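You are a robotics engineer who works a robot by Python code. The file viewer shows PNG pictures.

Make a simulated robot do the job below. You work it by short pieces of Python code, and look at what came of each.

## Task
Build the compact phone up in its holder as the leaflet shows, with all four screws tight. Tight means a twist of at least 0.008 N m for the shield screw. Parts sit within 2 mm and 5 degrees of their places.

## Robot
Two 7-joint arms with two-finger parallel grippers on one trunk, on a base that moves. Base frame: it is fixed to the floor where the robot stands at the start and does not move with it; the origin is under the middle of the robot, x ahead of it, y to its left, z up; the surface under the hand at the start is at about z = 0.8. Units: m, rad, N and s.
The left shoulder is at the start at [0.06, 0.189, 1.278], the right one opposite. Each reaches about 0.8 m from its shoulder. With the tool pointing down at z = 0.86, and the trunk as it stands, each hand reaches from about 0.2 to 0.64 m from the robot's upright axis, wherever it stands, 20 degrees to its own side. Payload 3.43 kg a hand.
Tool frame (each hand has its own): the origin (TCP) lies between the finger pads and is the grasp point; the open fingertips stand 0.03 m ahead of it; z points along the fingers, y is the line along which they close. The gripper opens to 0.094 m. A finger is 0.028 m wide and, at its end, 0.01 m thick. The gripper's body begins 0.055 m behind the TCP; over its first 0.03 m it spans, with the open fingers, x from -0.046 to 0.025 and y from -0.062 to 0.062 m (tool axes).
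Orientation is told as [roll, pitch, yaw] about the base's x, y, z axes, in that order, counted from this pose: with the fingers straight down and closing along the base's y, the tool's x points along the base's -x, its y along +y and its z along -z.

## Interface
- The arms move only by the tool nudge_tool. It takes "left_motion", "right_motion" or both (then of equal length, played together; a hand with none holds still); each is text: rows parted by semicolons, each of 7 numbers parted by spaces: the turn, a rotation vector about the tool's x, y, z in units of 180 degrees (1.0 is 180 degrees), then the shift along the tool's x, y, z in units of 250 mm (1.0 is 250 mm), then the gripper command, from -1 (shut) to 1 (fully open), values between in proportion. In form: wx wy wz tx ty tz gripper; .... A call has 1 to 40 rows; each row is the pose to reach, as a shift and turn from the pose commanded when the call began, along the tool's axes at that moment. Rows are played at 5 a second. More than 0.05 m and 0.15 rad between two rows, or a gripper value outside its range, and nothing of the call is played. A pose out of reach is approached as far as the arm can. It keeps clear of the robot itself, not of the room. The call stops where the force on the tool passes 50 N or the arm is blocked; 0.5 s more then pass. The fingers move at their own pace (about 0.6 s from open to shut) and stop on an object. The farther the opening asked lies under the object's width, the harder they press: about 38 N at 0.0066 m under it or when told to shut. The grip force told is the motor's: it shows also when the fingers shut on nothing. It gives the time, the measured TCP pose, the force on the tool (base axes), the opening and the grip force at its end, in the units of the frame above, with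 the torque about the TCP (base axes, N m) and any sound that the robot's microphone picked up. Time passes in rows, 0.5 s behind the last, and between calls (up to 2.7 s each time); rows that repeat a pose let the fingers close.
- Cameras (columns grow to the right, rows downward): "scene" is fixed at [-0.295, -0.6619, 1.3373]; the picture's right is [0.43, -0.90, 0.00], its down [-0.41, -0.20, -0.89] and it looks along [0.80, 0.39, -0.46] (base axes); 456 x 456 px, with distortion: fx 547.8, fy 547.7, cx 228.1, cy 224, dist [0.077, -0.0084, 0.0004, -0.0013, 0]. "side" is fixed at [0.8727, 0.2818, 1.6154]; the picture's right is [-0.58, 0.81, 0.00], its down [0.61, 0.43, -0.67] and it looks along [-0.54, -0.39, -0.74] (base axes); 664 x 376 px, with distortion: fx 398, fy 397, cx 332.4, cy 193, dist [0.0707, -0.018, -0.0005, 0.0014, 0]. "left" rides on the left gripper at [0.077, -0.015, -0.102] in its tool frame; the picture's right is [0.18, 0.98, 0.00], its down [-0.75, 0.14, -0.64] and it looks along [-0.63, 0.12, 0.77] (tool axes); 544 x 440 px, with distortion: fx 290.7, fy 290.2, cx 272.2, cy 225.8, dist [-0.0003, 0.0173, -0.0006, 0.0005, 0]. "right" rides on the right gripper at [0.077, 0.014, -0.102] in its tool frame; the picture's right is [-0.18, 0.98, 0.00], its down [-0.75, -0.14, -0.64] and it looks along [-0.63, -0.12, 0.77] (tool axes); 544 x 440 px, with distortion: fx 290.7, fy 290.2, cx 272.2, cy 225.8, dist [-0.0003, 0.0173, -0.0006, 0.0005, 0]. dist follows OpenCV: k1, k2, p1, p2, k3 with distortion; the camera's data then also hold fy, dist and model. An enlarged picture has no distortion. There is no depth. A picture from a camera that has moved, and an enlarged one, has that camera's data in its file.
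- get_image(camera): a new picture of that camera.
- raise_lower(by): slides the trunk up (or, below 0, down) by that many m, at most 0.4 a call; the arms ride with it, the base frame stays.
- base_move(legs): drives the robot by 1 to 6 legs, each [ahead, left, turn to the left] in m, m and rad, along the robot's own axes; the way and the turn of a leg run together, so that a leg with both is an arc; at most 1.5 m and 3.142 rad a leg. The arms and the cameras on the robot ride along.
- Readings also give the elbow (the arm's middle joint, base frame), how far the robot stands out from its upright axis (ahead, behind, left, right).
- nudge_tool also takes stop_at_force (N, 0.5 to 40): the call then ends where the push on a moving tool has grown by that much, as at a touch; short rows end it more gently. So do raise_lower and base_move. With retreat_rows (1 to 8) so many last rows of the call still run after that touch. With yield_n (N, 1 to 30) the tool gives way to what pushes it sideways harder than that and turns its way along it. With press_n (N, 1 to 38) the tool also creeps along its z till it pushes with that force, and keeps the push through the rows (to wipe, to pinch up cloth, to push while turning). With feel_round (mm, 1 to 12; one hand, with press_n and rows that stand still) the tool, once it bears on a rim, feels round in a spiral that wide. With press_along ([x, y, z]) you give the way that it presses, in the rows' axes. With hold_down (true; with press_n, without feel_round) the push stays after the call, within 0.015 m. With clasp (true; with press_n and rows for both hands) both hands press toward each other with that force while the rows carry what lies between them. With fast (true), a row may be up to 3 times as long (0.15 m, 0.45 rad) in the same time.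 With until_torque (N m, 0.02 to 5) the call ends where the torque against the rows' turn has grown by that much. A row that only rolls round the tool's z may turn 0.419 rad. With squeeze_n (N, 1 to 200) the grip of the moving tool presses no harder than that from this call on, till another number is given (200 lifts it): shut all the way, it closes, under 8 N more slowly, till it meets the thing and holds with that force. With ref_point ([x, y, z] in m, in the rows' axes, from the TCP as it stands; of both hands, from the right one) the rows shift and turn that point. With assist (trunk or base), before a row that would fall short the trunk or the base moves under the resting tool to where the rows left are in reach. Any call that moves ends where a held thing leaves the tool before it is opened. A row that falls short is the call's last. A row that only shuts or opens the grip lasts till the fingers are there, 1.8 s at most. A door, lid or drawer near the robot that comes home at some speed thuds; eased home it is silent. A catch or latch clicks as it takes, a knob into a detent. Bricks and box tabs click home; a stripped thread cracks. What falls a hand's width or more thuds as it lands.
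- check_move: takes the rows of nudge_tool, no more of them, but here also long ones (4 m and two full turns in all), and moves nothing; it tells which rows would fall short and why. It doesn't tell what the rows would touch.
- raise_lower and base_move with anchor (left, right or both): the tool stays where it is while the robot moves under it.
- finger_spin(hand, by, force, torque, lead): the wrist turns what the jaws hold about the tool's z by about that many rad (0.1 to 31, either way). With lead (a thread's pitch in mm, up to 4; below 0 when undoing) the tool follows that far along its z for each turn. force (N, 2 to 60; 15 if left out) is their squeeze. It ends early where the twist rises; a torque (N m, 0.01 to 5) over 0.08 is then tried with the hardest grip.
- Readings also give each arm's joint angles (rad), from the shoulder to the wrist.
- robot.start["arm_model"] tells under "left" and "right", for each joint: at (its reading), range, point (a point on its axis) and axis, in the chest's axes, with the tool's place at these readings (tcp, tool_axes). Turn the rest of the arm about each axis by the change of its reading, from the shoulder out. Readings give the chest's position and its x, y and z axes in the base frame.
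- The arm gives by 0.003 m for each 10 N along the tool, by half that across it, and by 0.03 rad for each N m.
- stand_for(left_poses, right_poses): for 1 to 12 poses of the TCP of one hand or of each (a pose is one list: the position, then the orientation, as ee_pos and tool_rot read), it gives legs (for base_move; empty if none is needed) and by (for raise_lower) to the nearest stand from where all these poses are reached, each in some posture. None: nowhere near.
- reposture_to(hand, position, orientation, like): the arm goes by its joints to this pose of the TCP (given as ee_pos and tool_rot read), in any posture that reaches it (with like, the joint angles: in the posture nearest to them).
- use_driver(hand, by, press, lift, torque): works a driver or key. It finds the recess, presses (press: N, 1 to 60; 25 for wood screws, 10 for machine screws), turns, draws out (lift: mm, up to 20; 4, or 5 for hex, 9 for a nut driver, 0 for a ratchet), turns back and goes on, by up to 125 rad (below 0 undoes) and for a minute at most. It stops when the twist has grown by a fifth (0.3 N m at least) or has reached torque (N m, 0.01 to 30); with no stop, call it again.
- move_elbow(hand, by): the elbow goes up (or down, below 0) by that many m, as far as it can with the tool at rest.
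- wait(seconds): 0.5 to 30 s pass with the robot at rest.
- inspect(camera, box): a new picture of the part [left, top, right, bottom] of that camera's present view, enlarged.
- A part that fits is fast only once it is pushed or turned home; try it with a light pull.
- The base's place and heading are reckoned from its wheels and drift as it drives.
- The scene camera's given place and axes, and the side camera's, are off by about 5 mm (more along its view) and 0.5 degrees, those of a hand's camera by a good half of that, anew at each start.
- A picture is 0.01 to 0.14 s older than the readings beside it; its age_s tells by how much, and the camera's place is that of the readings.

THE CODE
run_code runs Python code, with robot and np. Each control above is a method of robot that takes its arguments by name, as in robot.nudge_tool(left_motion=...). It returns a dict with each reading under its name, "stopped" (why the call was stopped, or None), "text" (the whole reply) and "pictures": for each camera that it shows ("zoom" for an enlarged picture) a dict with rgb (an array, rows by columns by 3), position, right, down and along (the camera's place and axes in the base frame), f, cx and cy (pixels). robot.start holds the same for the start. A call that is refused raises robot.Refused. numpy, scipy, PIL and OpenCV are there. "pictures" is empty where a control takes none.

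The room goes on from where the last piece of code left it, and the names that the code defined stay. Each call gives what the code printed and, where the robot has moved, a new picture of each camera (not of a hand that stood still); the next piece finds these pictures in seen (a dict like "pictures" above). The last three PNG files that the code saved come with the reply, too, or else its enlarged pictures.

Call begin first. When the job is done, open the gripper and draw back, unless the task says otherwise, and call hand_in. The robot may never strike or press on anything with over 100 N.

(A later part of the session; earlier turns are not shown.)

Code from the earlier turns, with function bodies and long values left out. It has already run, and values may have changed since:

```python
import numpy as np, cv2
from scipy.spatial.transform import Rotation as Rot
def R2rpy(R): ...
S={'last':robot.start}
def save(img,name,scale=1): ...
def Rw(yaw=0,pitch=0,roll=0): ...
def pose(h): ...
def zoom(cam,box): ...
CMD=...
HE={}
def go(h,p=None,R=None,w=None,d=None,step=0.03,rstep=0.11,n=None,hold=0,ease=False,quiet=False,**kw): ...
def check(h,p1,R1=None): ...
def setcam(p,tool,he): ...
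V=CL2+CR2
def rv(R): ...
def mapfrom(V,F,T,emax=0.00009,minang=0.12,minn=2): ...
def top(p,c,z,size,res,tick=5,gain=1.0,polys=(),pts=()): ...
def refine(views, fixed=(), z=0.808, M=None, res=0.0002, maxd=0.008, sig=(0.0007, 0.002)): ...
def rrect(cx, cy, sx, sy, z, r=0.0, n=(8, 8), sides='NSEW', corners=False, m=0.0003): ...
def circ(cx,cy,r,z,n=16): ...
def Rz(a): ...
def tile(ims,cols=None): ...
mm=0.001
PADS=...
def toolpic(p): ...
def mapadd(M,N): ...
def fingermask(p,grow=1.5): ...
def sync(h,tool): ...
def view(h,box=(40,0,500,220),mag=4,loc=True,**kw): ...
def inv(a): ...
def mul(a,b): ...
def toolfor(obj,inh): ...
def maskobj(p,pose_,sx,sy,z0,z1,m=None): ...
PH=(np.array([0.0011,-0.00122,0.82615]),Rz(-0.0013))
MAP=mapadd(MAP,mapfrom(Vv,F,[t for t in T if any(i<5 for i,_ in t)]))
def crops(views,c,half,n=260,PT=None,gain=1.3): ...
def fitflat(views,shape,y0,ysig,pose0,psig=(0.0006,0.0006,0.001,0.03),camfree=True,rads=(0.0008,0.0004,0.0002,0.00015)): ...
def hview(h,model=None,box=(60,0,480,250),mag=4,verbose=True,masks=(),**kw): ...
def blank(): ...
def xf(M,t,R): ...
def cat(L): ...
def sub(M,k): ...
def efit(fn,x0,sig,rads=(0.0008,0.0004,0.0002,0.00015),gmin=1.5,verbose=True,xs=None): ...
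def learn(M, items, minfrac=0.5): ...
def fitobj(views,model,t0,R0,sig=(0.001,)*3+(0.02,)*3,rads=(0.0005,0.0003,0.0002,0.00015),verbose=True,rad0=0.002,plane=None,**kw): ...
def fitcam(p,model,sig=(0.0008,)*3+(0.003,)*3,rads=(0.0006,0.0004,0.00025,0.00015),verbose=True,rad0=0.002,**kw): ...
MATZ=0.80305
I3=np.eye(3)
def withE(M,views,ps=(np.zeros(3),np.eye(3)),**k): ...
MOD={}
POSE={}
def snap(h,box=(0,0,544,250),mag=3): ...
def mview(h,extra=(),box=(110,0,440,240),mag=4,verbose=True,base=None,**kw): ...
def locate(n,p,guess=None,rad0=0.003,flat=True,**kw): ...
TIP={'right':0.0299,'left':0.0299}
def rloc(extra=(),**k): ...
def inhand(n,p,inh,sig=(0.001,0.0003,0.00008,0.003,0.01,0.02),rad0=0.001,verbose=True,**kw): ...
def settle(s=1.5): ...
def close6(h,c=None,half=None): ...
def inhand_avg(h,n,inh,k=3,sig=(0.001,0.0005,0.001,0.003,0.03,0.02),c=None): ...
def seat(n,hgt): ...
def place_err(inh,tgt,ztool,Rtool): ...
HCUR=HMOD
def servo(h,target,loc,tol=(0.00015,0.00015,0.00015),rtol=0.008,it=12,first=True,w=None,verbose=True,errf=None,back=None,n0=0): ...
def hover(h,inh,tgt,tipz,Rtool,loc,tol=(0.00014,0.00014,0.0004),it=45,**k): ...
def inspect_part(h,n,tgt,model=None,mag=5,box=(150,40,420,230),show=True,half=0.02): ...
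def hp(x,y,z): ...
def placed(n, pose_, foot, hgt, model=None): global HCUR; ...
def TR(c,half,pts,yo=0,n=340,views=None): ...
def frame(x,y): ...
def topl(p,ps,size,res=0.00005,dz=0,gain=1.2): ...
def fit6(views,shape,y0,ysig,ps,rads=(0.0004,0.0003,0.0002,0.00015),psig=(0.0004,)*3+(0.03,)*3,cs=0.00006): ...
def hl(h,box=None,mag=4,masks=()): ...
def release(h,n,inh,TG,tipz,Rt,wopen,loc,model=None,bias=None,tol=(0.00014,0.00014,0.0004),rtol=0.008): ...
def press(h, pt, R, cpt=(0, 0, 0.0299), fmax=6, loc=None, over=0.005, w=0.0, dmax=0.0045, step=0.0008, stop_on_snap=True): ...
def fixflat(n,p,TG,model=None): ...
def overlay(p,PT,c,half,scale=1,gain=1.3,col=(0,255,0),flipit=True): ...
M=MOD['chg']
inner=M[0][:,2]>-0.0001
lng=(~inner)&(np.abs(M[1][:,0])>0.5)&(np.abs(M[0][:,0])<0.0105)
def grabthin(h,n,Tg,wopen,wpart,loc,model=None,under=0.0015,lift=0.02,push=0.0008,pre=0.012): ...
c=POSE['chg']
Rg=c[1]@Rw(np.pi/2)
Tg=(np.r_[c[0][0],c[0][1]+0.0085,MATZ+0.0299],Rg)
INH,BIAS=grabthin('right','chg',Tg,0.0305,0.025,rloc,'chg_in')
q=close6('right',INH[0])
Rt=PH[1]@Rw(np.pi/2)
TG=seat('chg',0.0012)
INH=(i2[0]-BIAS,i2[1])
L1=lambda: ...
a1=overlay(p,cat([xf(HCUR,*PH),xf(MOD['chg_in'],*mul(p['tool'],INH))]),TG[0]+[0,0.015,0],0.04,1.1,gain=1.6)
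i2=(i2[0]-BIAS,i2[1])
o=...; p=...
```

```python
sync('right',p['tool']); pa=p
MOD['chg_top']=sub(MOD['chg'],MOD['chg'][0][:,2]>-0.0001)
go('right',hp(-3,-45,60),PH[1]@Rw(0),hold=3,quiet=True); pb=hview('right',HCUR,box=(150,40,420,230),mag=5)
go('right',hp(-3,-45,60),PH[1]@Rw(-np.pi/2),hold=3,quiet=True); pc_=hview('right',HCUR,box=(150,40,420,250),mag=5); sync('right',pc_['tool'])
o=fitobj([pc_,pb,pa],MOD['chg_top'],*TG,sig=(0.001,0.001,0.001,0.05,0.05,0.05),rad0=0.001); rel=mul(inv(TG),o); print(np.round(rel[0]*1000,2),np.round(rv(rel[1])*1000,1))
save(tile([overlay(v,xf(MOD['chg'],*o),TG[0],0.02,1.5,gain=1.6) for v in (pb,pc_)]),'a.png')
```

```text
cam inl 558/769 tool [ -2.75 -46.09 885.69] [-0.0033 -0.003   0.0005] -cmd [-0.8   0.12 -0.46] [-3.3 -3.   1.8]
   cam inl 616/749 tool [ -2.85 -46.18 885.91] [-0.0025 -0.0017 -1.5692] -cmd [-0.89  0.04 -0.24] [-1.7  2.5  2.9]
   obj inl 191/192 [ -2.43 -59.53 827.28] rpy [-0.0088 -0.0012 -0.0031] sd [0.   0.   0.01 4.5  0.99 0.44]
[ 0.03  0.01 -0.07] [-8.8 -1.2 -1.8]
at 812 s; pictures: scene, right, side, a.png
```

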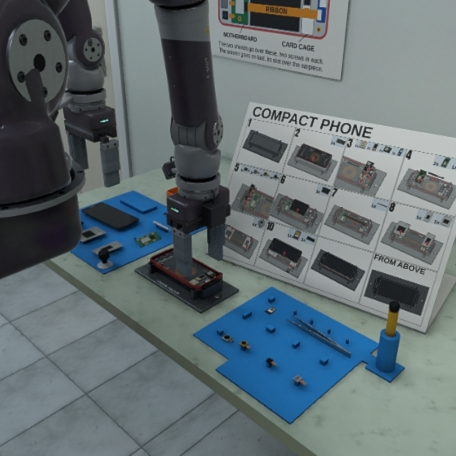

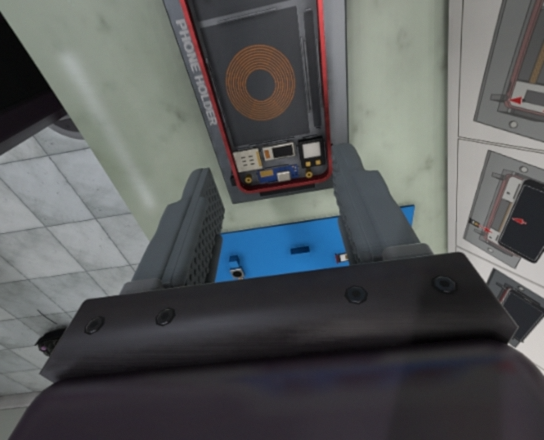

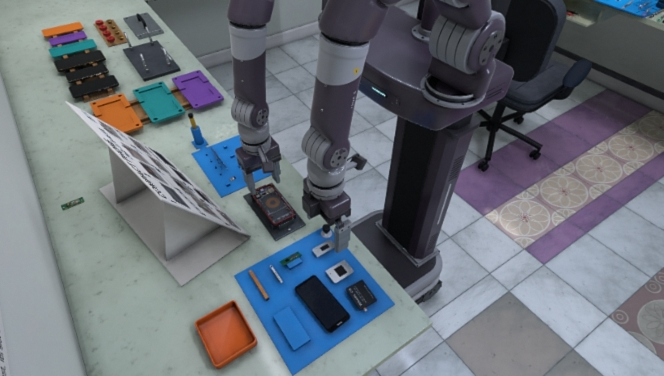

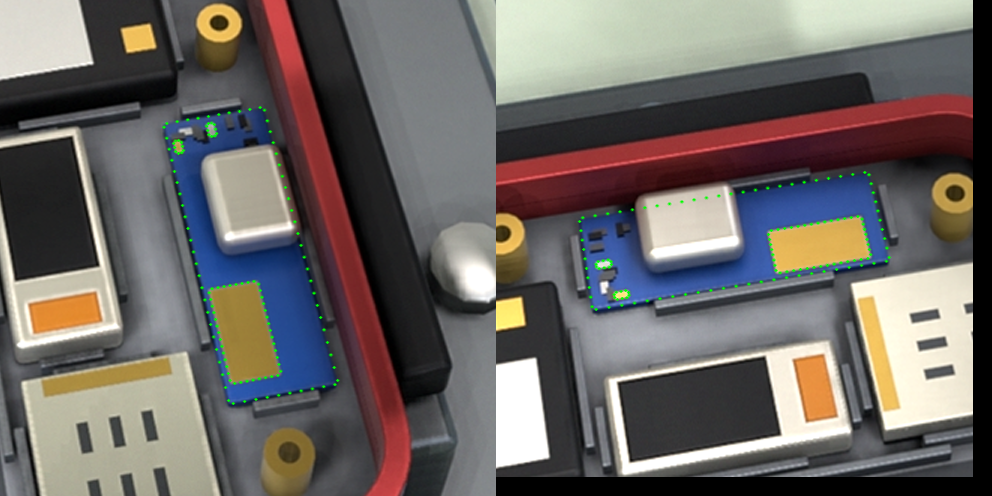

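```python
Rp=PH[1]@Rw(-np.pi/2,0.14)
L2=lambda:hl('right',box=(150,20,400,200),mag=3.3)
hd,p=press('right',(-0.5,-59.0,3.55),Rp,cpt=(-0.0135,0,0.0299),loc=L2)
go('right',hp(-3,-45,60),PH[1]@Rw(-np.pi/2),w=0.06,hold=3,quiet=True)
p,o=inspect_part('right','chg',TG,'chg_top',box=(150,40,420,250),show=False); sync('right',p['tool'])
POSE['chg']=fixflat('chg',p,TG,'chg_top'); placed('chg',POSE['chg'],PADS['chg'],0.003,MOD['chg_top'])
go('right',d=[0,0,0.03],quiet=True); go('right',[-0.03,-0.22,0.96],Rw(0),w=0.094,quiet=True)
WV=[]
for pp,R in [([0.06,0.16,0.90],Rw(0)),([0.12,0.17,0.895],Rw(0)),([0.07,0.15,0.895],Rw(1.57)),([0.07,0.16,0.895],Rw(-1.57)),([-0.02,0.2,0.90],Rw(0)),([-0.02,0.30,0.90],Rw(0))]:
    go('left',pp,R,w=0.094,hold=3,quiet=True); WV.append(view('left',(70,0,470,240),4.5)); sync('left',WV[-1]['tool']) if WV[-1]['ninl']>30 else None
Vv,F,T=refine(WV,[V[i] for i in (0,2,3,4,5,6,7,8,10,11)])
save(top(WV[0],[0.075,0.165],0.812,(0.15,0.13),0.00016,tick=10,gain=1.2),'a.png')
```

```text
R t=817 cmd [  0.54 -51.02 862.19] [ 0.     0.14  -1.572] rd-cmd [-1.5  0.5 -1.2] F [-0.5 -0.6  1.7] w=0.0 gf=0.1  | heard: snap
   pressed F=2.6 contact at [ -0.29 -58.97   3.92] heard ['heard: snap']
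chg off seat [-0.03  0.03  0.02] turn [-14.6  10.   -7.4] fit 64/64 cam 0.83
   loc n=12 inl=9 med=0.079 tool [ 59.8  160.17 899.93] [ 0.0018 -0.0062 -0.0042] -cmd [-0.2   0.17 -0.07] [ 1.8 -6.2 -4.2]
   loc n=6 inl=4 med=0.083 tool [119.88 170.36 894.66] [ 0.004   0.0048 -0.0035] -cmd [-0.12  0.36 -0.34] [ 4.1  4.7 -3.5]
   loc n=6 inl=3 med=0.098 tool [ 70.17 150.27 893.93] [ 0.004  -0.0052  1.5684] -cmd [ 0.17  0.27 -1.07] [ 5.2  4.  -1.6]
   loc n=16 inl=13 med=0.038 tool [ 70.38 160.17 894.44] [-0.0045  0.0007 -1.5712] -cmd [ 0.38  0.17 -0.56] [ 0.7  4.5 -1.2]
   loc n=173 inl=164 med=0.034 tool [-19.69 201.17 899.87] [ 0.0013 -0.0038 -0.0004] -cmd [ 0.31  1.17 -0.13] [ 1.3 -3.8 -0.4]
   loc n=239 inl=231 med=0.032 tool [-20.33 299.71 900.04] [-0.0039  0.0041 -0.0046] -cmd [-0.33 -0.29  0.04] [-3.9  4.1 -4.6]
refine tracks 1367 med 0.023 [60, 49, 25, 61, 237, 301, 390, 75, 329, 465, 292, 168, 237, 469, 62, 143]
[[ 0.04  0.11  0.19  0.93 -0.28  0.29]
 [ 0.17 -0.04 -0.09 -0.58 -1.04 -0.09]
 [-0.13  0.4  -0.14  0.8   0.77 -1.66]
 [-0.38  0.65 -0.03  2.83  1.85  1.43]
 [-0.03  0.1   0.05  0.67  0.11  0.24]
 [-0.09 -0.08 -0.03 -0.43  0.44  0.15]]
at 843 s; pictures: scene, right, left, side, a.png
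```

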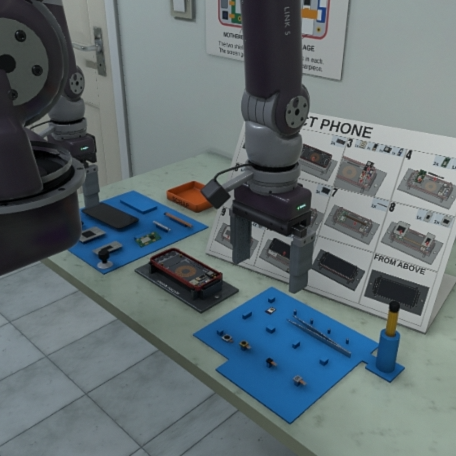

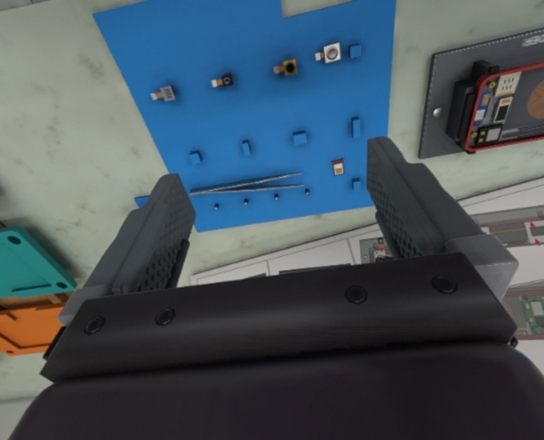

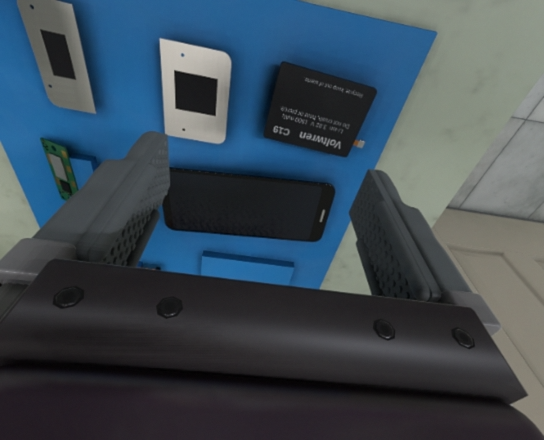

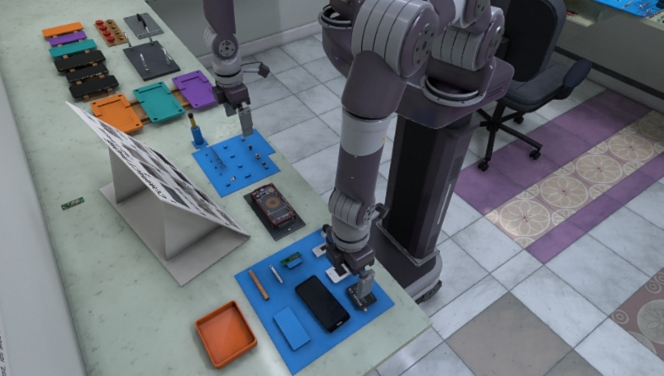

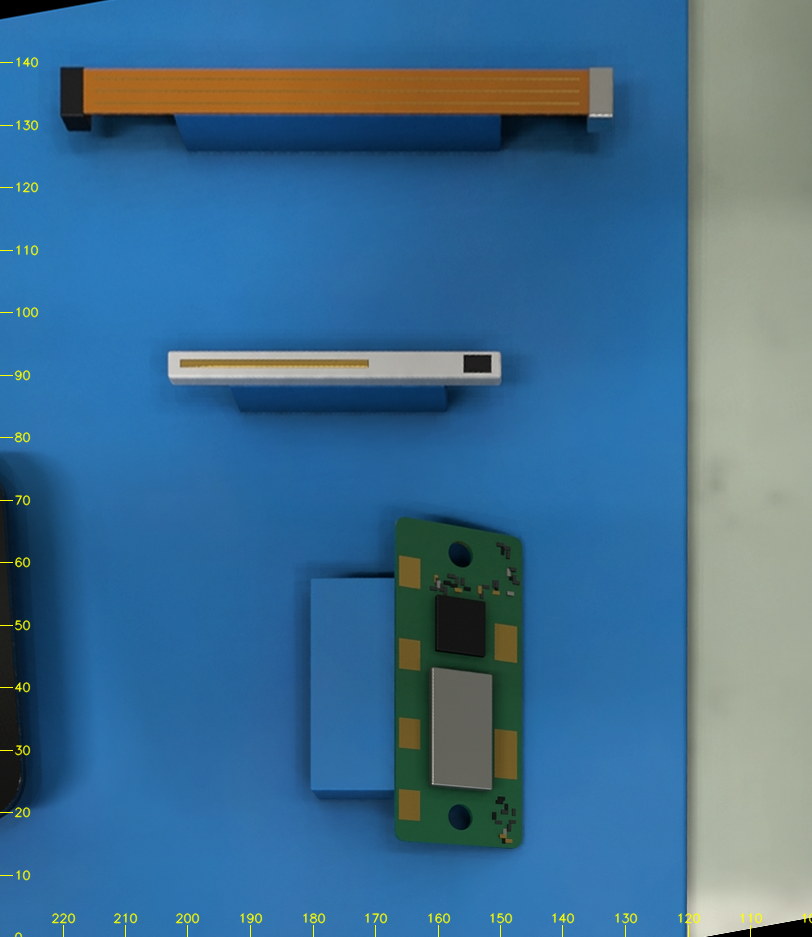

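```python
MAP=mapadd(MAP,mapfrom(Vv,F,[t for t in T if any(i<6 for i,_ in t)]))
cm=[0.041,0.157,0.808]
save(tile(crops([WV[0],WV[2],WV[3]],cm,0.034,560,gain=1.5)),'a.png')
save(tile(crops([WV[1],WV[2],WV[3]],[0.091,0.176,0.813],0.034,560,gain=1.3)),'b.png')
```

```text
at 843 s; pictures: a.png, b.png
```

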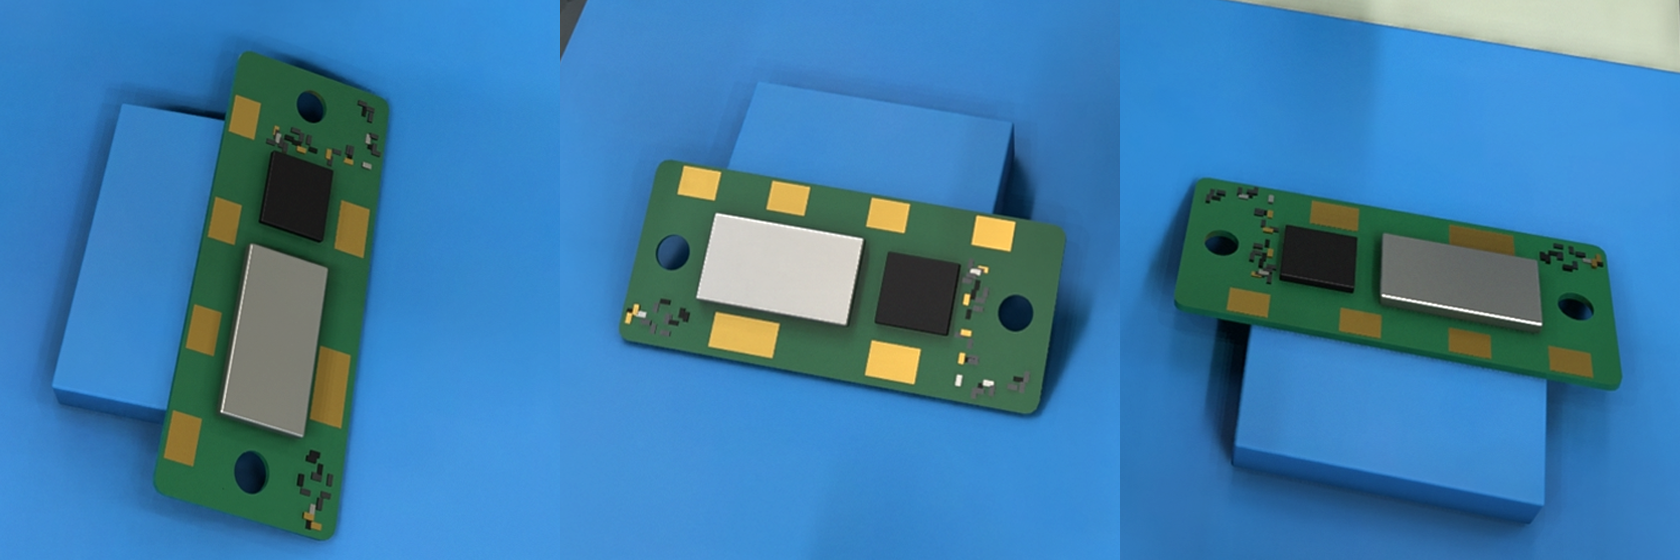

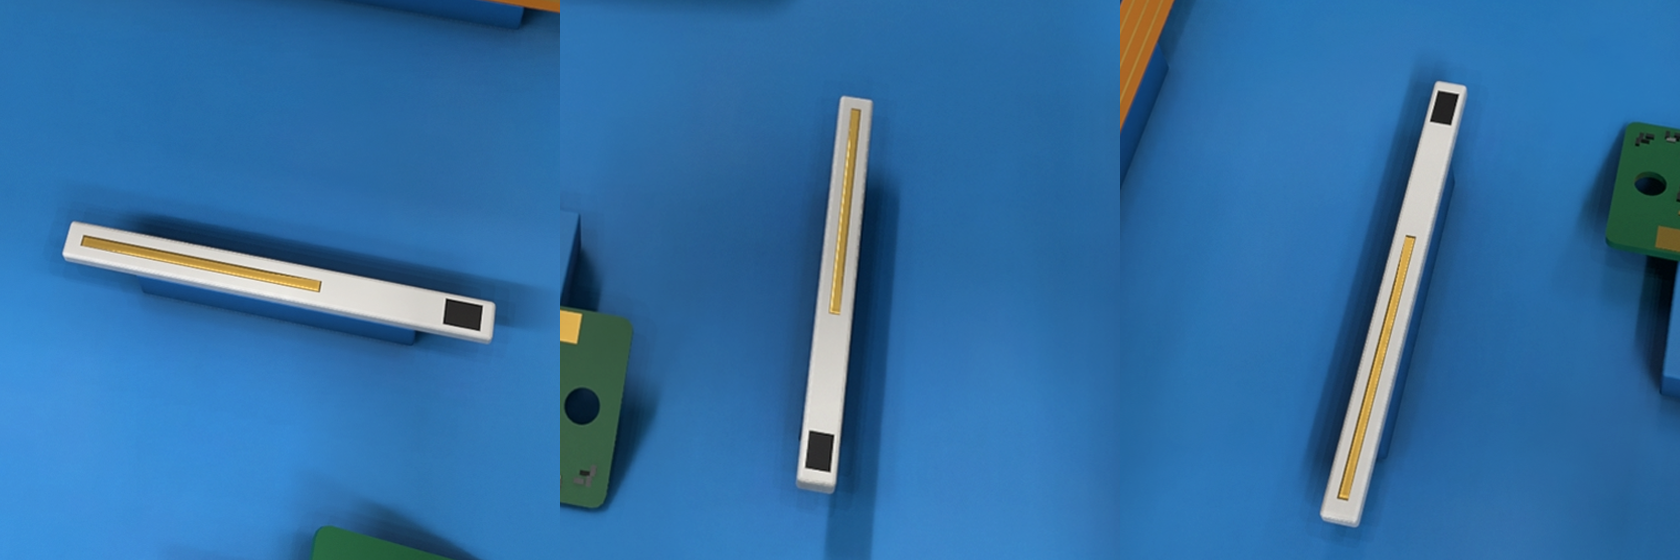

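```python
W3=[WV[0],WV[2],WV[3]]
def T_(pts): return TR(cm,0.034,dict(enumerate(pts)),0,560,W3)
h1=T_([(311,106),(1015,313),(1221,244)]); h2=T_([(251,472),(672,252),(1575,307)]); g1=T_([(244,117),(992,232),(1248,302)]); g4=T_([(182,437),(699,182),(1570,361)]); gb=T_([(352,229),(893,361),(1334,215)])
Rm=frame(h1-h2,(g1+g4)/2-gb); cm0=(h1+h2)/2; print(cm0,Rot.from_matrix(Rm).as_euler('xyz'),np.round((np.array([h1,h2,g1,g4,gb])-cm0)@Rm*1000,2))
print('can',np.round((T_([(272,340),(779,268),(1460,278)])-cm0)@Rm*1000,2),'chip',np.round((T_([(297,194),(918,292),(1318,256)])-cm0)@Rm*1000,2))
def mb_s(y):
    L=[rrect(x*mm,y[0],y[1],y[2],0,n=(5,4)) for x in (17.22,4.0,-8.7,-20.2)]
    L+=[rrect(y[3],y[4],y[5],y[6],0,n=(6,4)),rrect(y[7],y[8],y[9],y[10],0,n=(6,4))]
    L+=[circ(a*21.49*mm,0,y[11],y[12],16) for a in (-1,1)]
    L+=[rrect(0,0,y[13],y[14],y[12],r=0.002,n=(30,14)),rrect(y[15],y[16],y[17],y[18],y[19],n=(14,8),m=0.0006),rrect(y[20],y[21],y[22],y[23],y[24],n=(7,7),m=0.0006)]
    return cat(L)
save(tile([topl(v,(cm0,Rm),(0.058,0.028),0.00007,gain=1.6) for v in W3]),'a.png')
ca=[0.091,0.176,0.813]; A3=[WV[1],WV[2],WV[3]]
a_b=TR(ca,0.034,{0:(462,314),1:(819,451),2:(1444,107)},0,560,A3); a_g0=TR(ca,0.034,{0:(81,241),1:(855,109),2:(1343,499)},0,560,A3); a_g1=TR(ca,0.034,{0:(321,286),1:(834,314),2:(1410,236)},0,560,A3)
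print(a_b,a_g0,a_g1)
```

```text
[0.0415 0.1566 0.8082] [ 0.3931  0.0028 -0.0011] [[ 21.47   0.     0.  ]
 [-21.47   0.     0.  ]
 [ 17.09   8.8    0.3 ]
 [-20.12   8.79   0.27]
 [  7.98  -7.94   0.29]]
can [-7.65  0.35  1.39] chip [9.57 0.35 1.12]
[0.0908 0.1536 0.8139] [0.0907 0.2007 0.8138] [0.0909 0.1708 0.8137]
at 843 s; pictures: a.png
```

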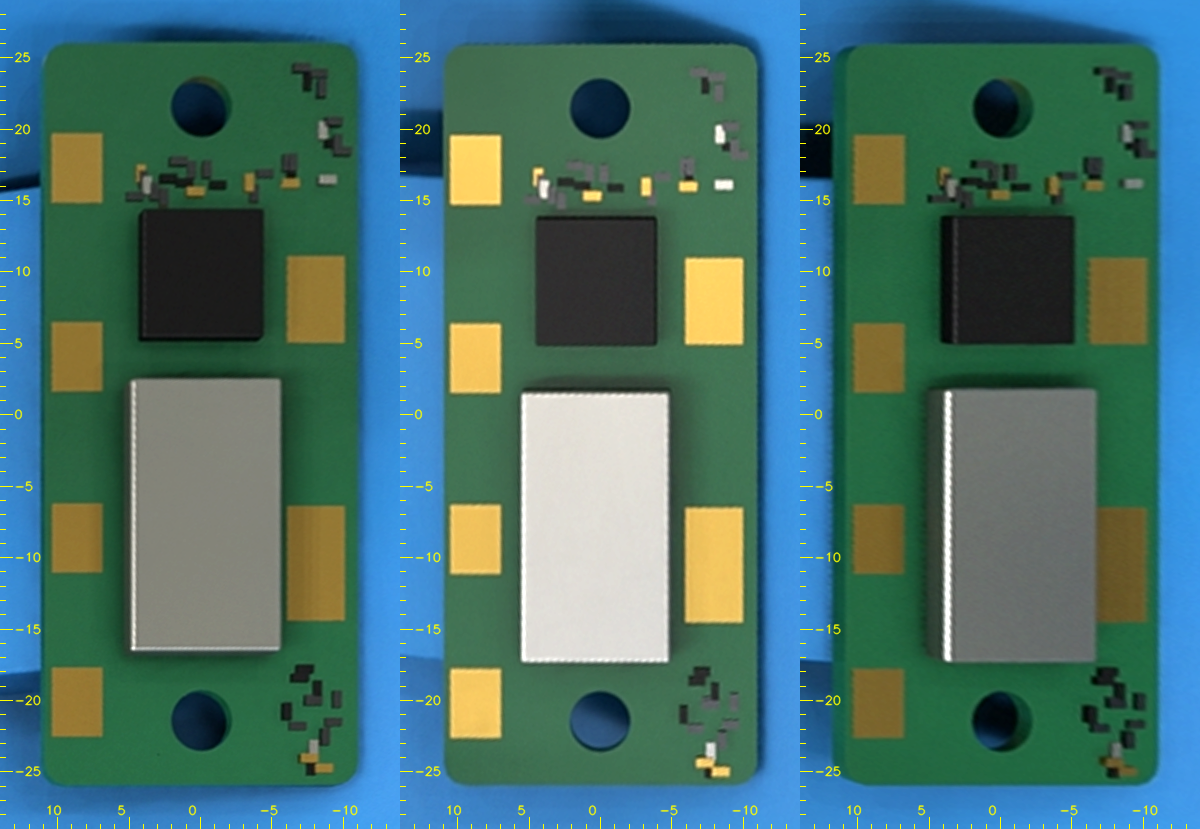

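```python
POSE['mb'],ym,MOD['mb']=fit6(W3,mb_s,[8.65,4.9,3.55,8,-8.05,6.05,4.05,-10.45,-8.05,8.05,4.05,2.1,-0.1,52,22,-7.6,0.3,19,10.3,1.4,9.5,0.3,9,8.5,1.1],0.15,(cm0+Rm[:,2]*0.0001,Rm),cs=0.00015)
def aer_s(y): return cat([rrect(y[0],y[1],y[2],y[3],0,n=(4,6)),rrect(y[4],y[5],y[6],y[7],y[8],n=(2,30),m=0.0004),rrect(0,0,y[9],y[10],y[11],n=(4,40),m=0.0006)])
for v in A3: v['mask']=fingermask(v)
POSE['aerial'],ya=fitflat(A3+[WV[0]],aer_s,[0,-22.8,2.9,4.4,0,9.4,1.3,30,0,4.1,52.8,-0.1],0.15,[0.0908,0.1764,0.8138,0],rads=(0.0005,0.0003,0.0002,0.00015))
MOD['aerial']=learn(aer_s(ya*mm),[(v,POSE['aerial']) for v in A3+[WV[0]]],0.3)
print('ped',end=' '); pmb,dmb=fitflat(W3,lambda y:rrect(0,0,y[0],y[1],0,n=(16,8)),[33.8,14.3],0.1,[0.0408,0.1735,0.811,0],psig=(0.0006,0.0006,0.0005,0.003))
go('left',[0.0,0.1,0.90],Rw(0),w=0.02,quiet=True)
go('left',hp(-3.5,-6.5,29.9+6),PH[1]@Rw(0),step=0.015,hold=4,quiet=True)
L3=lambda:hl('left',box=(60,60,480,245),mag=3.3)
p=L3(); sync('left',p['tool']); go('left',hp(-3.5,-6.5,29.9+1),PH[1]@Rw(0),step=0.003,hold=4,quiet=True)
for k in range(8):
    p=L3(); t,R=p['tool']; F=S['last'].get('left_mean force')
    tips=np.array([(a*0.014,b*0.02,0.0299) for a in (-1,1) for b in (-1,1)])@R.T+t
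    print(np.round((CMD['left'][0][2]-PH[0][2])*1000-29.9,2),'tip corners',np.round((tips[:,2]-PH[0][2])*1000,2),F,round(p['q_fit'],2))
    if F[2]>2.5: break
    go('left',d=[0,0,-0.0006],hold=4,quiet=True)
go('left',d=[0,0,0.04],step=0.01,quiet=True); blank()
```

```text
efit vis 912 found 890 inl 803 med 0.015
pose [ 41.44 156.56 807.87] [ 0.391  0.001 -0.001] dims [  8.76   4.89   3.61   7.98  -7.96   6.11   4.09 -10.5   -7.97   8.08   4.08   2.07  -0.13  51.98  21.94  -7.5    0.28  18.91  10.43   1.44   9.51
   0.25   8.96   8.5    0.87]
   efit vis 688 found 673 inl 621 med 0.014
pose [ 90.78 176.3  813.89] -0.0011 dims [  0.02 -22.69   2.79   4.38   0.03   9.46   1.34  29.95  -0.03   4.27  52.78  -0.23] sdz 0.11
ped    efit vis 144 found 131 inl 104 med 0.014
pose [ 40.9  173.74 810.98] -0.001 dims [34.07 13.74] sdz 0.11
1.0 tip corners [0.78 0.95 0.78 0.96] [0.14, 0.08, -0.11] 0.82
0.4 tip corners [0.13 0.29 0.13 0.29] [-0.3, 0.09, 0.37] 0.83
-0.2 tip corners [0.08 0.22 0.08 0.22] [-0.45, 0.53, 2.39] 0.82
-0.8 tip corners [0.05 0.16 0.05 0.16] [-0.98, 0.69, 5.0] 0.83
at 854 s; pictures: scene, left, side, z.png
```

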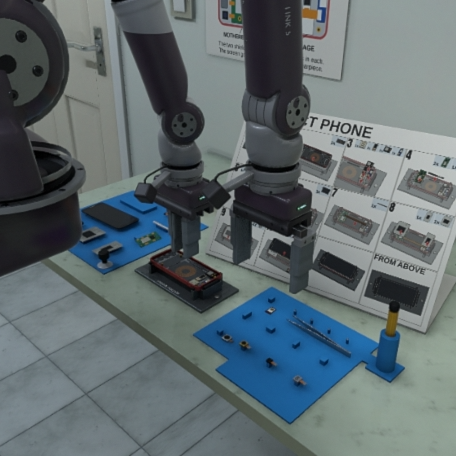

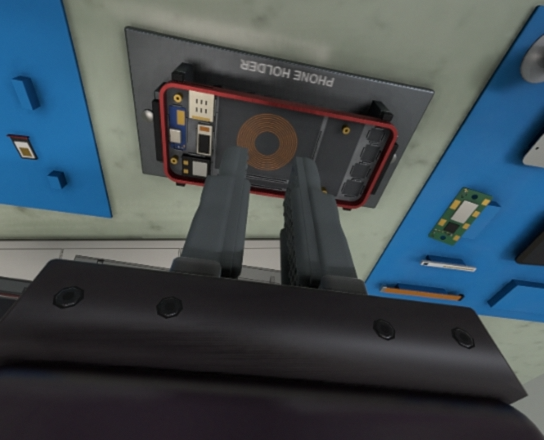

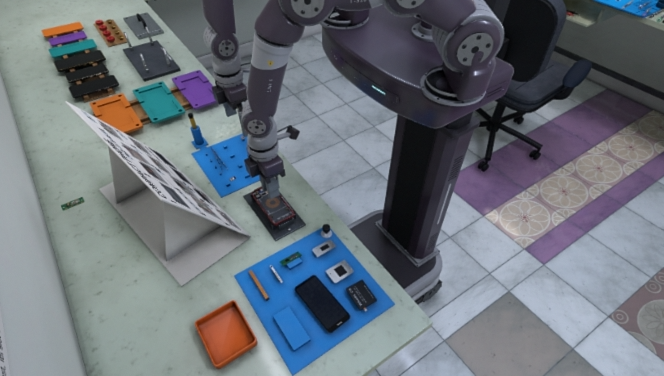

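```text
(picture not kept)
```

```python
TIP['left']=0.030
LPED=withE(xf(rrect(0,0,dmb[0]*mm,dmb[1]*mm,0,n=(20,8)),*pmb),W3)
LL=['aerial']
def lloc(extra=(),box=(110,20,420,230),**k): return mview('left',list(LL)+list(extra),box=box,verbose=False,base=LPED,**k)
c=POSE['mb']; Tg=(c[0]+c[1]@[0,0.007,0.0284],c[1]@Rw(-np.pi/2))
go('left',[0.03,0.16,0.91],Rw(-np.pi/2),w=0.059,quiet=True)
up=c[1][:,2]
print(check('left',Tg[0]+up*0.03,Tg[1]))
go('left',Tg[0]+up*0.03,Tg[1],quiet=True)
go('left',Tg[0]+up*0.012,Tg[1],step=0.008,hold=4,quiet=True)
p=lloc(['mb'],rad0=0.003); print(p['q_fit'],S['last']['left_joint angles']); assert p['q_fit']>0.55; sync('left',p['tool'])
p=servo('left',Tg,lambda:lloc(['mb']),tol=(0.0005,0.0006,0.0004),it=8); assert p['q_fit']>0.55
known=mul(inv(p['tool']),c)
go('left',w=0.0508,n=1,hold=4)
go('left',d=up*0.006+[0,0,0.012],step=0.004,hold=3)
def inhand_big(h,n,inh,box=(170,90,360,250),mag=5,sig=(0.001,0.001,0.001,0.02,0.03,0.02),rad0=0.002):
    q=snap(h,box,mag); o=inhand(n,q,inh,sig=sig,rad0=rad0); inhand_big.q=q; return o
INH=inhand_big('left','mb',known); print('known',np.round(known[0]*1000,2))
save(overlay(toolpic(inhand_big.q),xf(MOD['mb'],*INH),INH[0],0.033,1.1,gain=1.6),'a.png')
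```

```text
every row is in reach
0.788546255506608 [-0.316, 1.052, 0.648, 1.119, -0.735, 0.572, -0.595]
   servo True n=3 [[-0.18, -0.2, -0.58], ['again', 0.01, -0.23, 0.1]] turn [1.2 1.4 2.2] fit 0.76 27s
L t=866 cmd [ 41.45 152.21 836.79] [-0.001  0.391 -1.572] rd-cmd [ 0.5 -0.8  1.3] F [0.1 0.1 0. ] w=51.7 gf=3.5  
L t=868 cmd [ 41.45 149.92 854.34] [-0.001  0.391 -1.572] rd-cmd [ 0.4 -0.7  1.1] F [-0.   0.3 -0.1] w=51.7 gf=3.8  
   in hand [-6.95  0.05 28.3 ] [18.7  3.5  2.5] 225/279
known [-6.86  0.05 28.57]
at 868 s; pictures: scene, left, side, a.png
```

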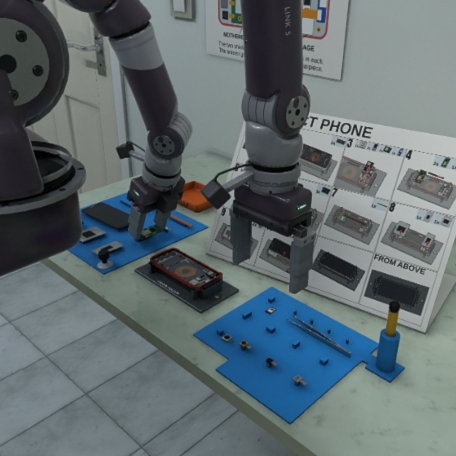

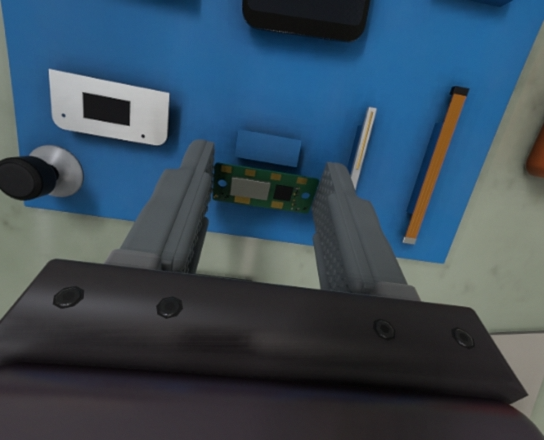

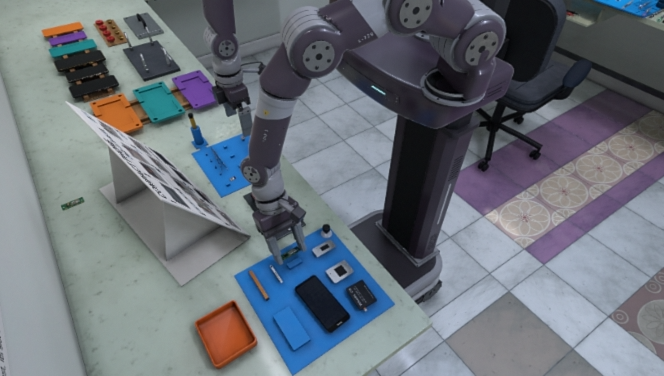

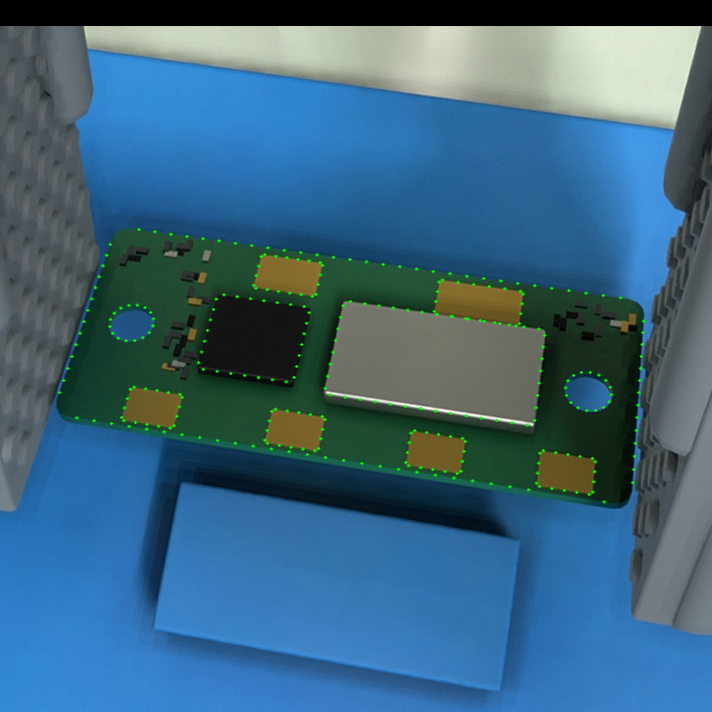

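```python
tgt=(np.array([0.0409,0.1737,0.8125]),Rz(0)); T0=toolfor(tgt,INH)
go('left',T0[0]+[0,-0.005,0.02],T0[1],quiet=True,step=0.01)
go('left',T0[0]+[0,0,0.006],T0[1],hold=4,quiet=True)
p=lloc(rad0=0.003); print(p['q_fit']); 
if p['q_fit']>0.4: sync('left',p['tool'])
go('left',T0[0],T0[1],step=0.002,hold=4)
go('left',w=0.058,n=1,hold=2)
go('left',d=[0,0,0.02],step=0.006,quiet=True)
go('left',[0.0409,0.1737,0.875],Rw(0),w=0.06,hold=4,quiet=True)
LPED2=withE(cat([xf(rrect(0,0,0.1,0.1,0,n=(2,2)),np.array([9,9,0.]),I3)]),[]) if False else None
p=view('left',(70,0,470,240),4.5); 
POSE['mb']=fitobj(p,MOD['mb'],np.array([0.0409,0.1737,0.81213]),I3,sig=(0.001,0.001,0.0003,0.01,0.01,0.02))
print(fitobj(p,MOD['aerial'],*POSE['aerial'],sig=(0.001,0.001,0.0001,0.001,0.001,0.01),verbose=False)[0]-POSE['aerial'][0])
save(overlay(p,xf(MOD['mb'],*POSE['mb']),POSE['mb'][0],0.035,1.0,gain=1.5),'a.png')
```

```text
0.5604395604395604
L t=872 cmd [ 40.36 180.72 840.78] [ 0.016 -0.002 -1.567] rd-cmd [-1.8 -1.5  0.2] F [ 0.1 -0.1  0.2] w=51.7 gf=3.6  
L t=873 cmd [ 40.36 180.72 840.78] [ 0.016 -0.002 -1.567] rd-cmd [-0.5 -1.1 -0.6] F [ 0.  -0.1 -0.2] w=58.3 gf=0.2  
   loc n=9 inl=3 med=0.135 tool [ 41.06 173.18 873.54] [ 0.0024 -0.0045 -0.0036] -cmd [ 0.16 -0.52 -1.46] [ 2.4 -4.5 -3.6]
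   obj inl 277/301 [ 41.53 172.89 811.06] rpy [ 0.0003 -0.007  -0.005 ] sd [0.02 0.   0.05 1.26 0.74 0.21]
[ 0.0001 -0.     -0.0002]
at 879 s; pictures: scene, left, side, a.png
```

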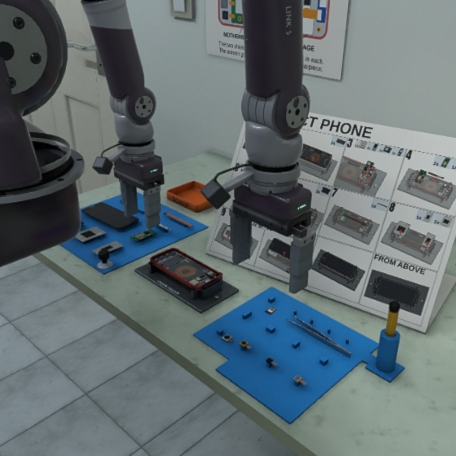

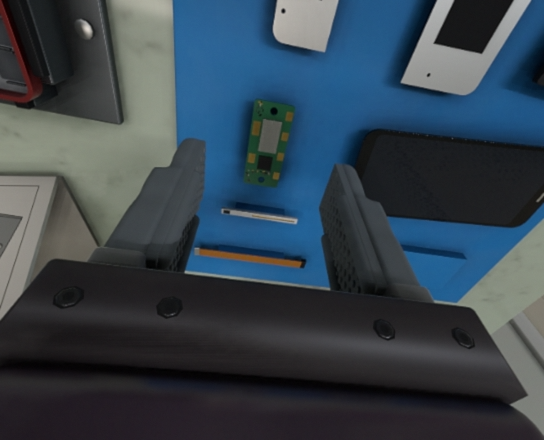

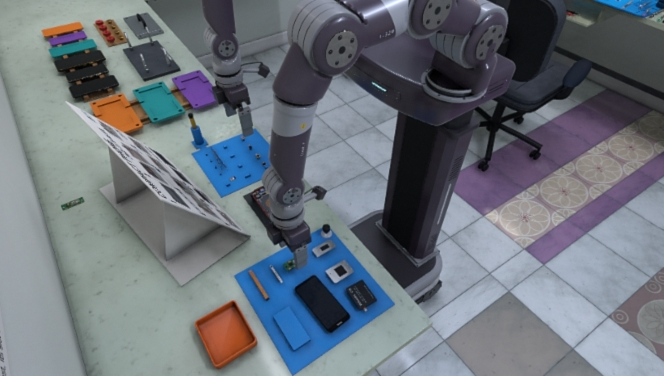

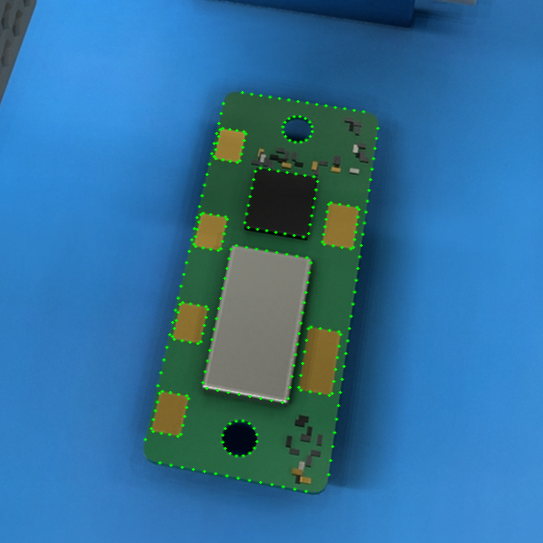

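```python
NOB=(np.zeros((0,3)),np.zeros((0,3)),np.zeros((0,3)))
def selfloc(h,names,box=(170,60,380,230),mag=5,**k): return mview(h,names,box=box,mag=mag,verbose=False,base=NOB,**k)
p=snap('left',(170,60,380,230),5); p['mask']=fingermask(p,1.0)
c=fitobj(p,MOD['mb'],np.array([0.0409,0.1737,0.81213]),I3,sig=(0.002,0.002,0.00001,0.0001,0.0001,0.03)); POSE['mb']=c
Tg=(np.r_[c[0][:2],c[0][2]-0.0014+0.030],c[1]@Rw(0))
LS=lambda:selfloc('left',['mb'],rad0=0.003)
go('left',Tg[0]+[0,0,0.008],Tg[1],w=0.028,step=0.01,hold=4,quiet=True)
p=LS(); print(p['q_fit']); assert p['q_fit']>0.6; sync('left',p['tool'])
p=servo('left',Tg,LS,tol=(0.0006,0.0005,0.0003),it=8); assert p['q_fit']>0.6
known=mul(inv(p['tool']),c); print('known',np.round(known[0]*1000,2))
go('left',w=0.0205,n=1,hold=4)
go('left',d=[0,0,0.02],step=0.005,hold=3,quiet=True)
INH=inhand_big('left','mb',known,box=(200,90,330,240),mag=6)
go('left',d=[0,0,0.03],quiet=True)
TG=seat('mb',0.00113); T0=toolfor(TG,INH); Rt=T0[1]; print(R2rpy(Rt))
go('left',T0[0]+[0,0,0.03],Rt,quiet=True)
INH=inhand_big('left','mb',INH,box=(200,90,330,240),mag=6); Rt=toolfor(TG,INH)[1]
def Lmb(box=(40,70,380,240),mag=4): return hl('left',box=box,mag=mag,masks=[(mul(CMD['left'],INH),0.054,0.024,-0.001,0.002)])
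p=hover('left',INH,TG,0.009,Rt,Lmb,tol=(0.0005,)*3,it=3)
save(overlay(p,cat([xf(HCUR,*PH),xf(MOD['mb'],*mul(p['tool'],INH))]),TG[0]+[0,-0.015,0],0.05,1.1,gain=1.6),'a.png')
```

```text
obj inl 254/301 [ 41.01 173.41 812.15] rpy [ 0.     -0.0001 -0.0016] sd [0.01 0.   0.01 0.1  0.1  0.23]
0.81
   servo True n=3 [[-0.09, 0.87, -0.14], ['again', 0.17, 0.39, 0.21]] turn [-0.1  1.7  3.6] fit 0.77 25s
known [ 0.12 -0.39 28.81]
L t=886 cmd [ 41.01 173.41 840.75] [ 0.    -0.    -0.002] rd-cmd [ 0.9 -0.9 -0.8] F [0.2 0.2 0.1] w=21.7 gf=4.1  
   in hand [ 0.18 -0.03 28.33] [ 1.8 -2.5  0.2] 216/281
[0.0018 0.0042 0.0026]
   in hand [ 0.2  -0.03 28.29] [-2.6  2.7 -0. ] 183/276
   servo True n=3 [[0.14, -0.93, -0.42], ['again', 0.32, -0.14, 0.32]] turn [1.5 2.1 1.9] fit 0.77 24s
at 895 s; pictures: scene, left, side, a.png
```

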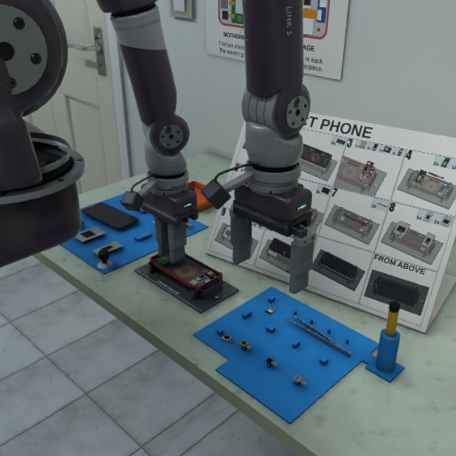

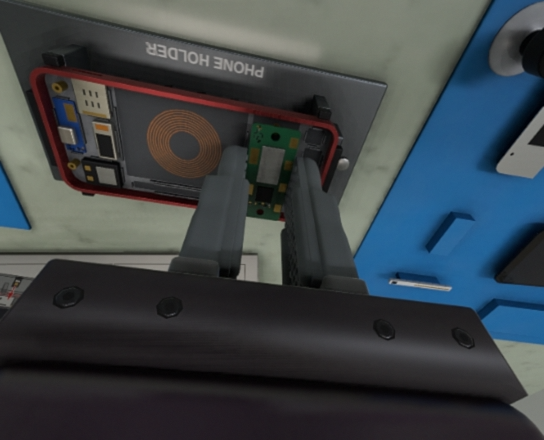

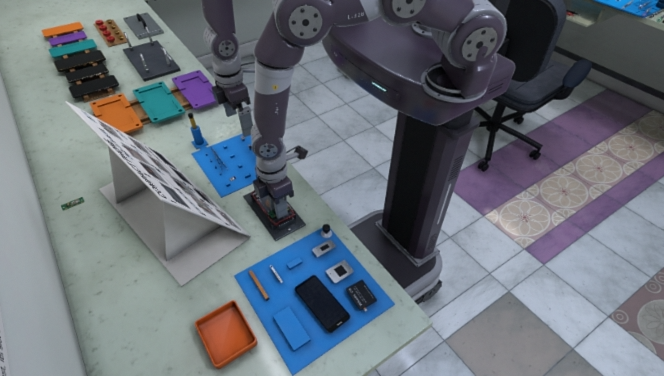

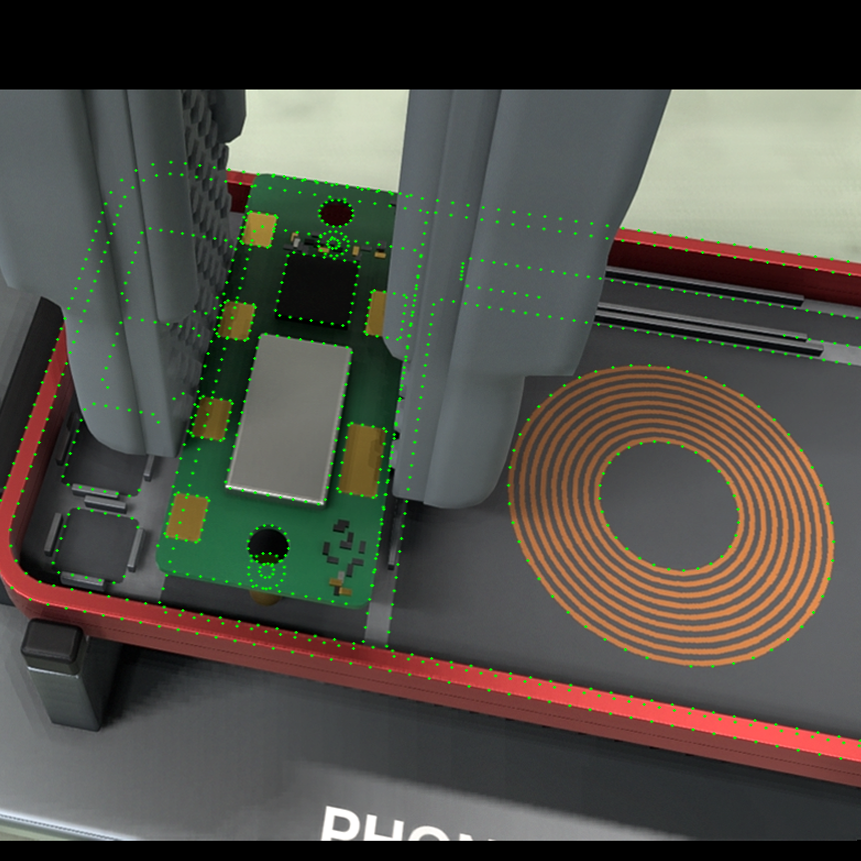

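```python
def twostage(quick,full,errf,lim):
    def L():
        p=quick()
        if p['q_fit']>0.45 and np.any(np.abs(errf(p)[0])>lim): return p
        return full()
    return L
def hover(h,inh,tgt,tipz,Rtool,loc,tol=(0.00014,0.00014,0.0004),it=60,quick=None,**k):
    zt=PH[0][2]+tipz+TIP[h]; t=tgt[0]-Rtool@inh[0]; t[2]=zt; ef=place_err(inh,tgt,zt,Rtool)
    if quick is not None: loc=twostage(quick,loc,ef,np.array(tol)+0.00012)
    return servo(h,(t,Rtool),loc,tol=tol,it=it,errf=ef,**k)
def hq(h,box,masks=()):
    m=zoom(h,box); m['rd']=pose(h); m['cmd']=CMD[h]; m['w']=S['last'][h+'_gripper_width']; p=setcam(m,(CMD[h][0],m['rd'][1]),HE[h]); p['mask']=fingermask(p)
    for a in masks: maskobj(p,*a)
    return fitcam(p,xf(HCUR,*PH),verbose=False,rads=(0.0005,0.0003,0.0002))
Qmb=lambda:hq('left',(135,75,345,245),[(mul(CMD['left'],INH),0.054,0.024,-0.001,0.002)])
p=hover('left',INH,TG,0.0050,Rt,Lmb,tol=(0.0001,0.0001,0.0003),rtol=0.004,quick=Qmb,n0=1)
i2=inhand_big('left','mb',INH,box=(200,90,330,240),mag=6)
o=mul(inv(TG),mul(p['tool'],i2)); print('before release',np.round(o[0]*1000,2),np.round(rv(o[1])*1000,1))
q=setcam(inhand_big.q,p['tool'],HE['left'])
save(overlay(q,cat([xf(HCUR,*PH),xf(MOD['mb'],*mul(p['tool'],i2))]),TG[0]+[0,0,0.005],0.033,1.3,gain=1.8),'a.png')
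```

```text
servo True n=6 [[0.57, 0.02, 0.37], ['again', 0.1, -0.01, 0.16]] turn [-2.  -1.6  1.8] fit 0.78 30s
   in hand [ 0.2  -0.04 28.27] [ 3.6 -2.   0.4] 200/276
before release [ 0.09 -0.02  5.76] [-5.6 -3.5  1.4]
at 906 s; pictures: scene, left, side, a.png
```

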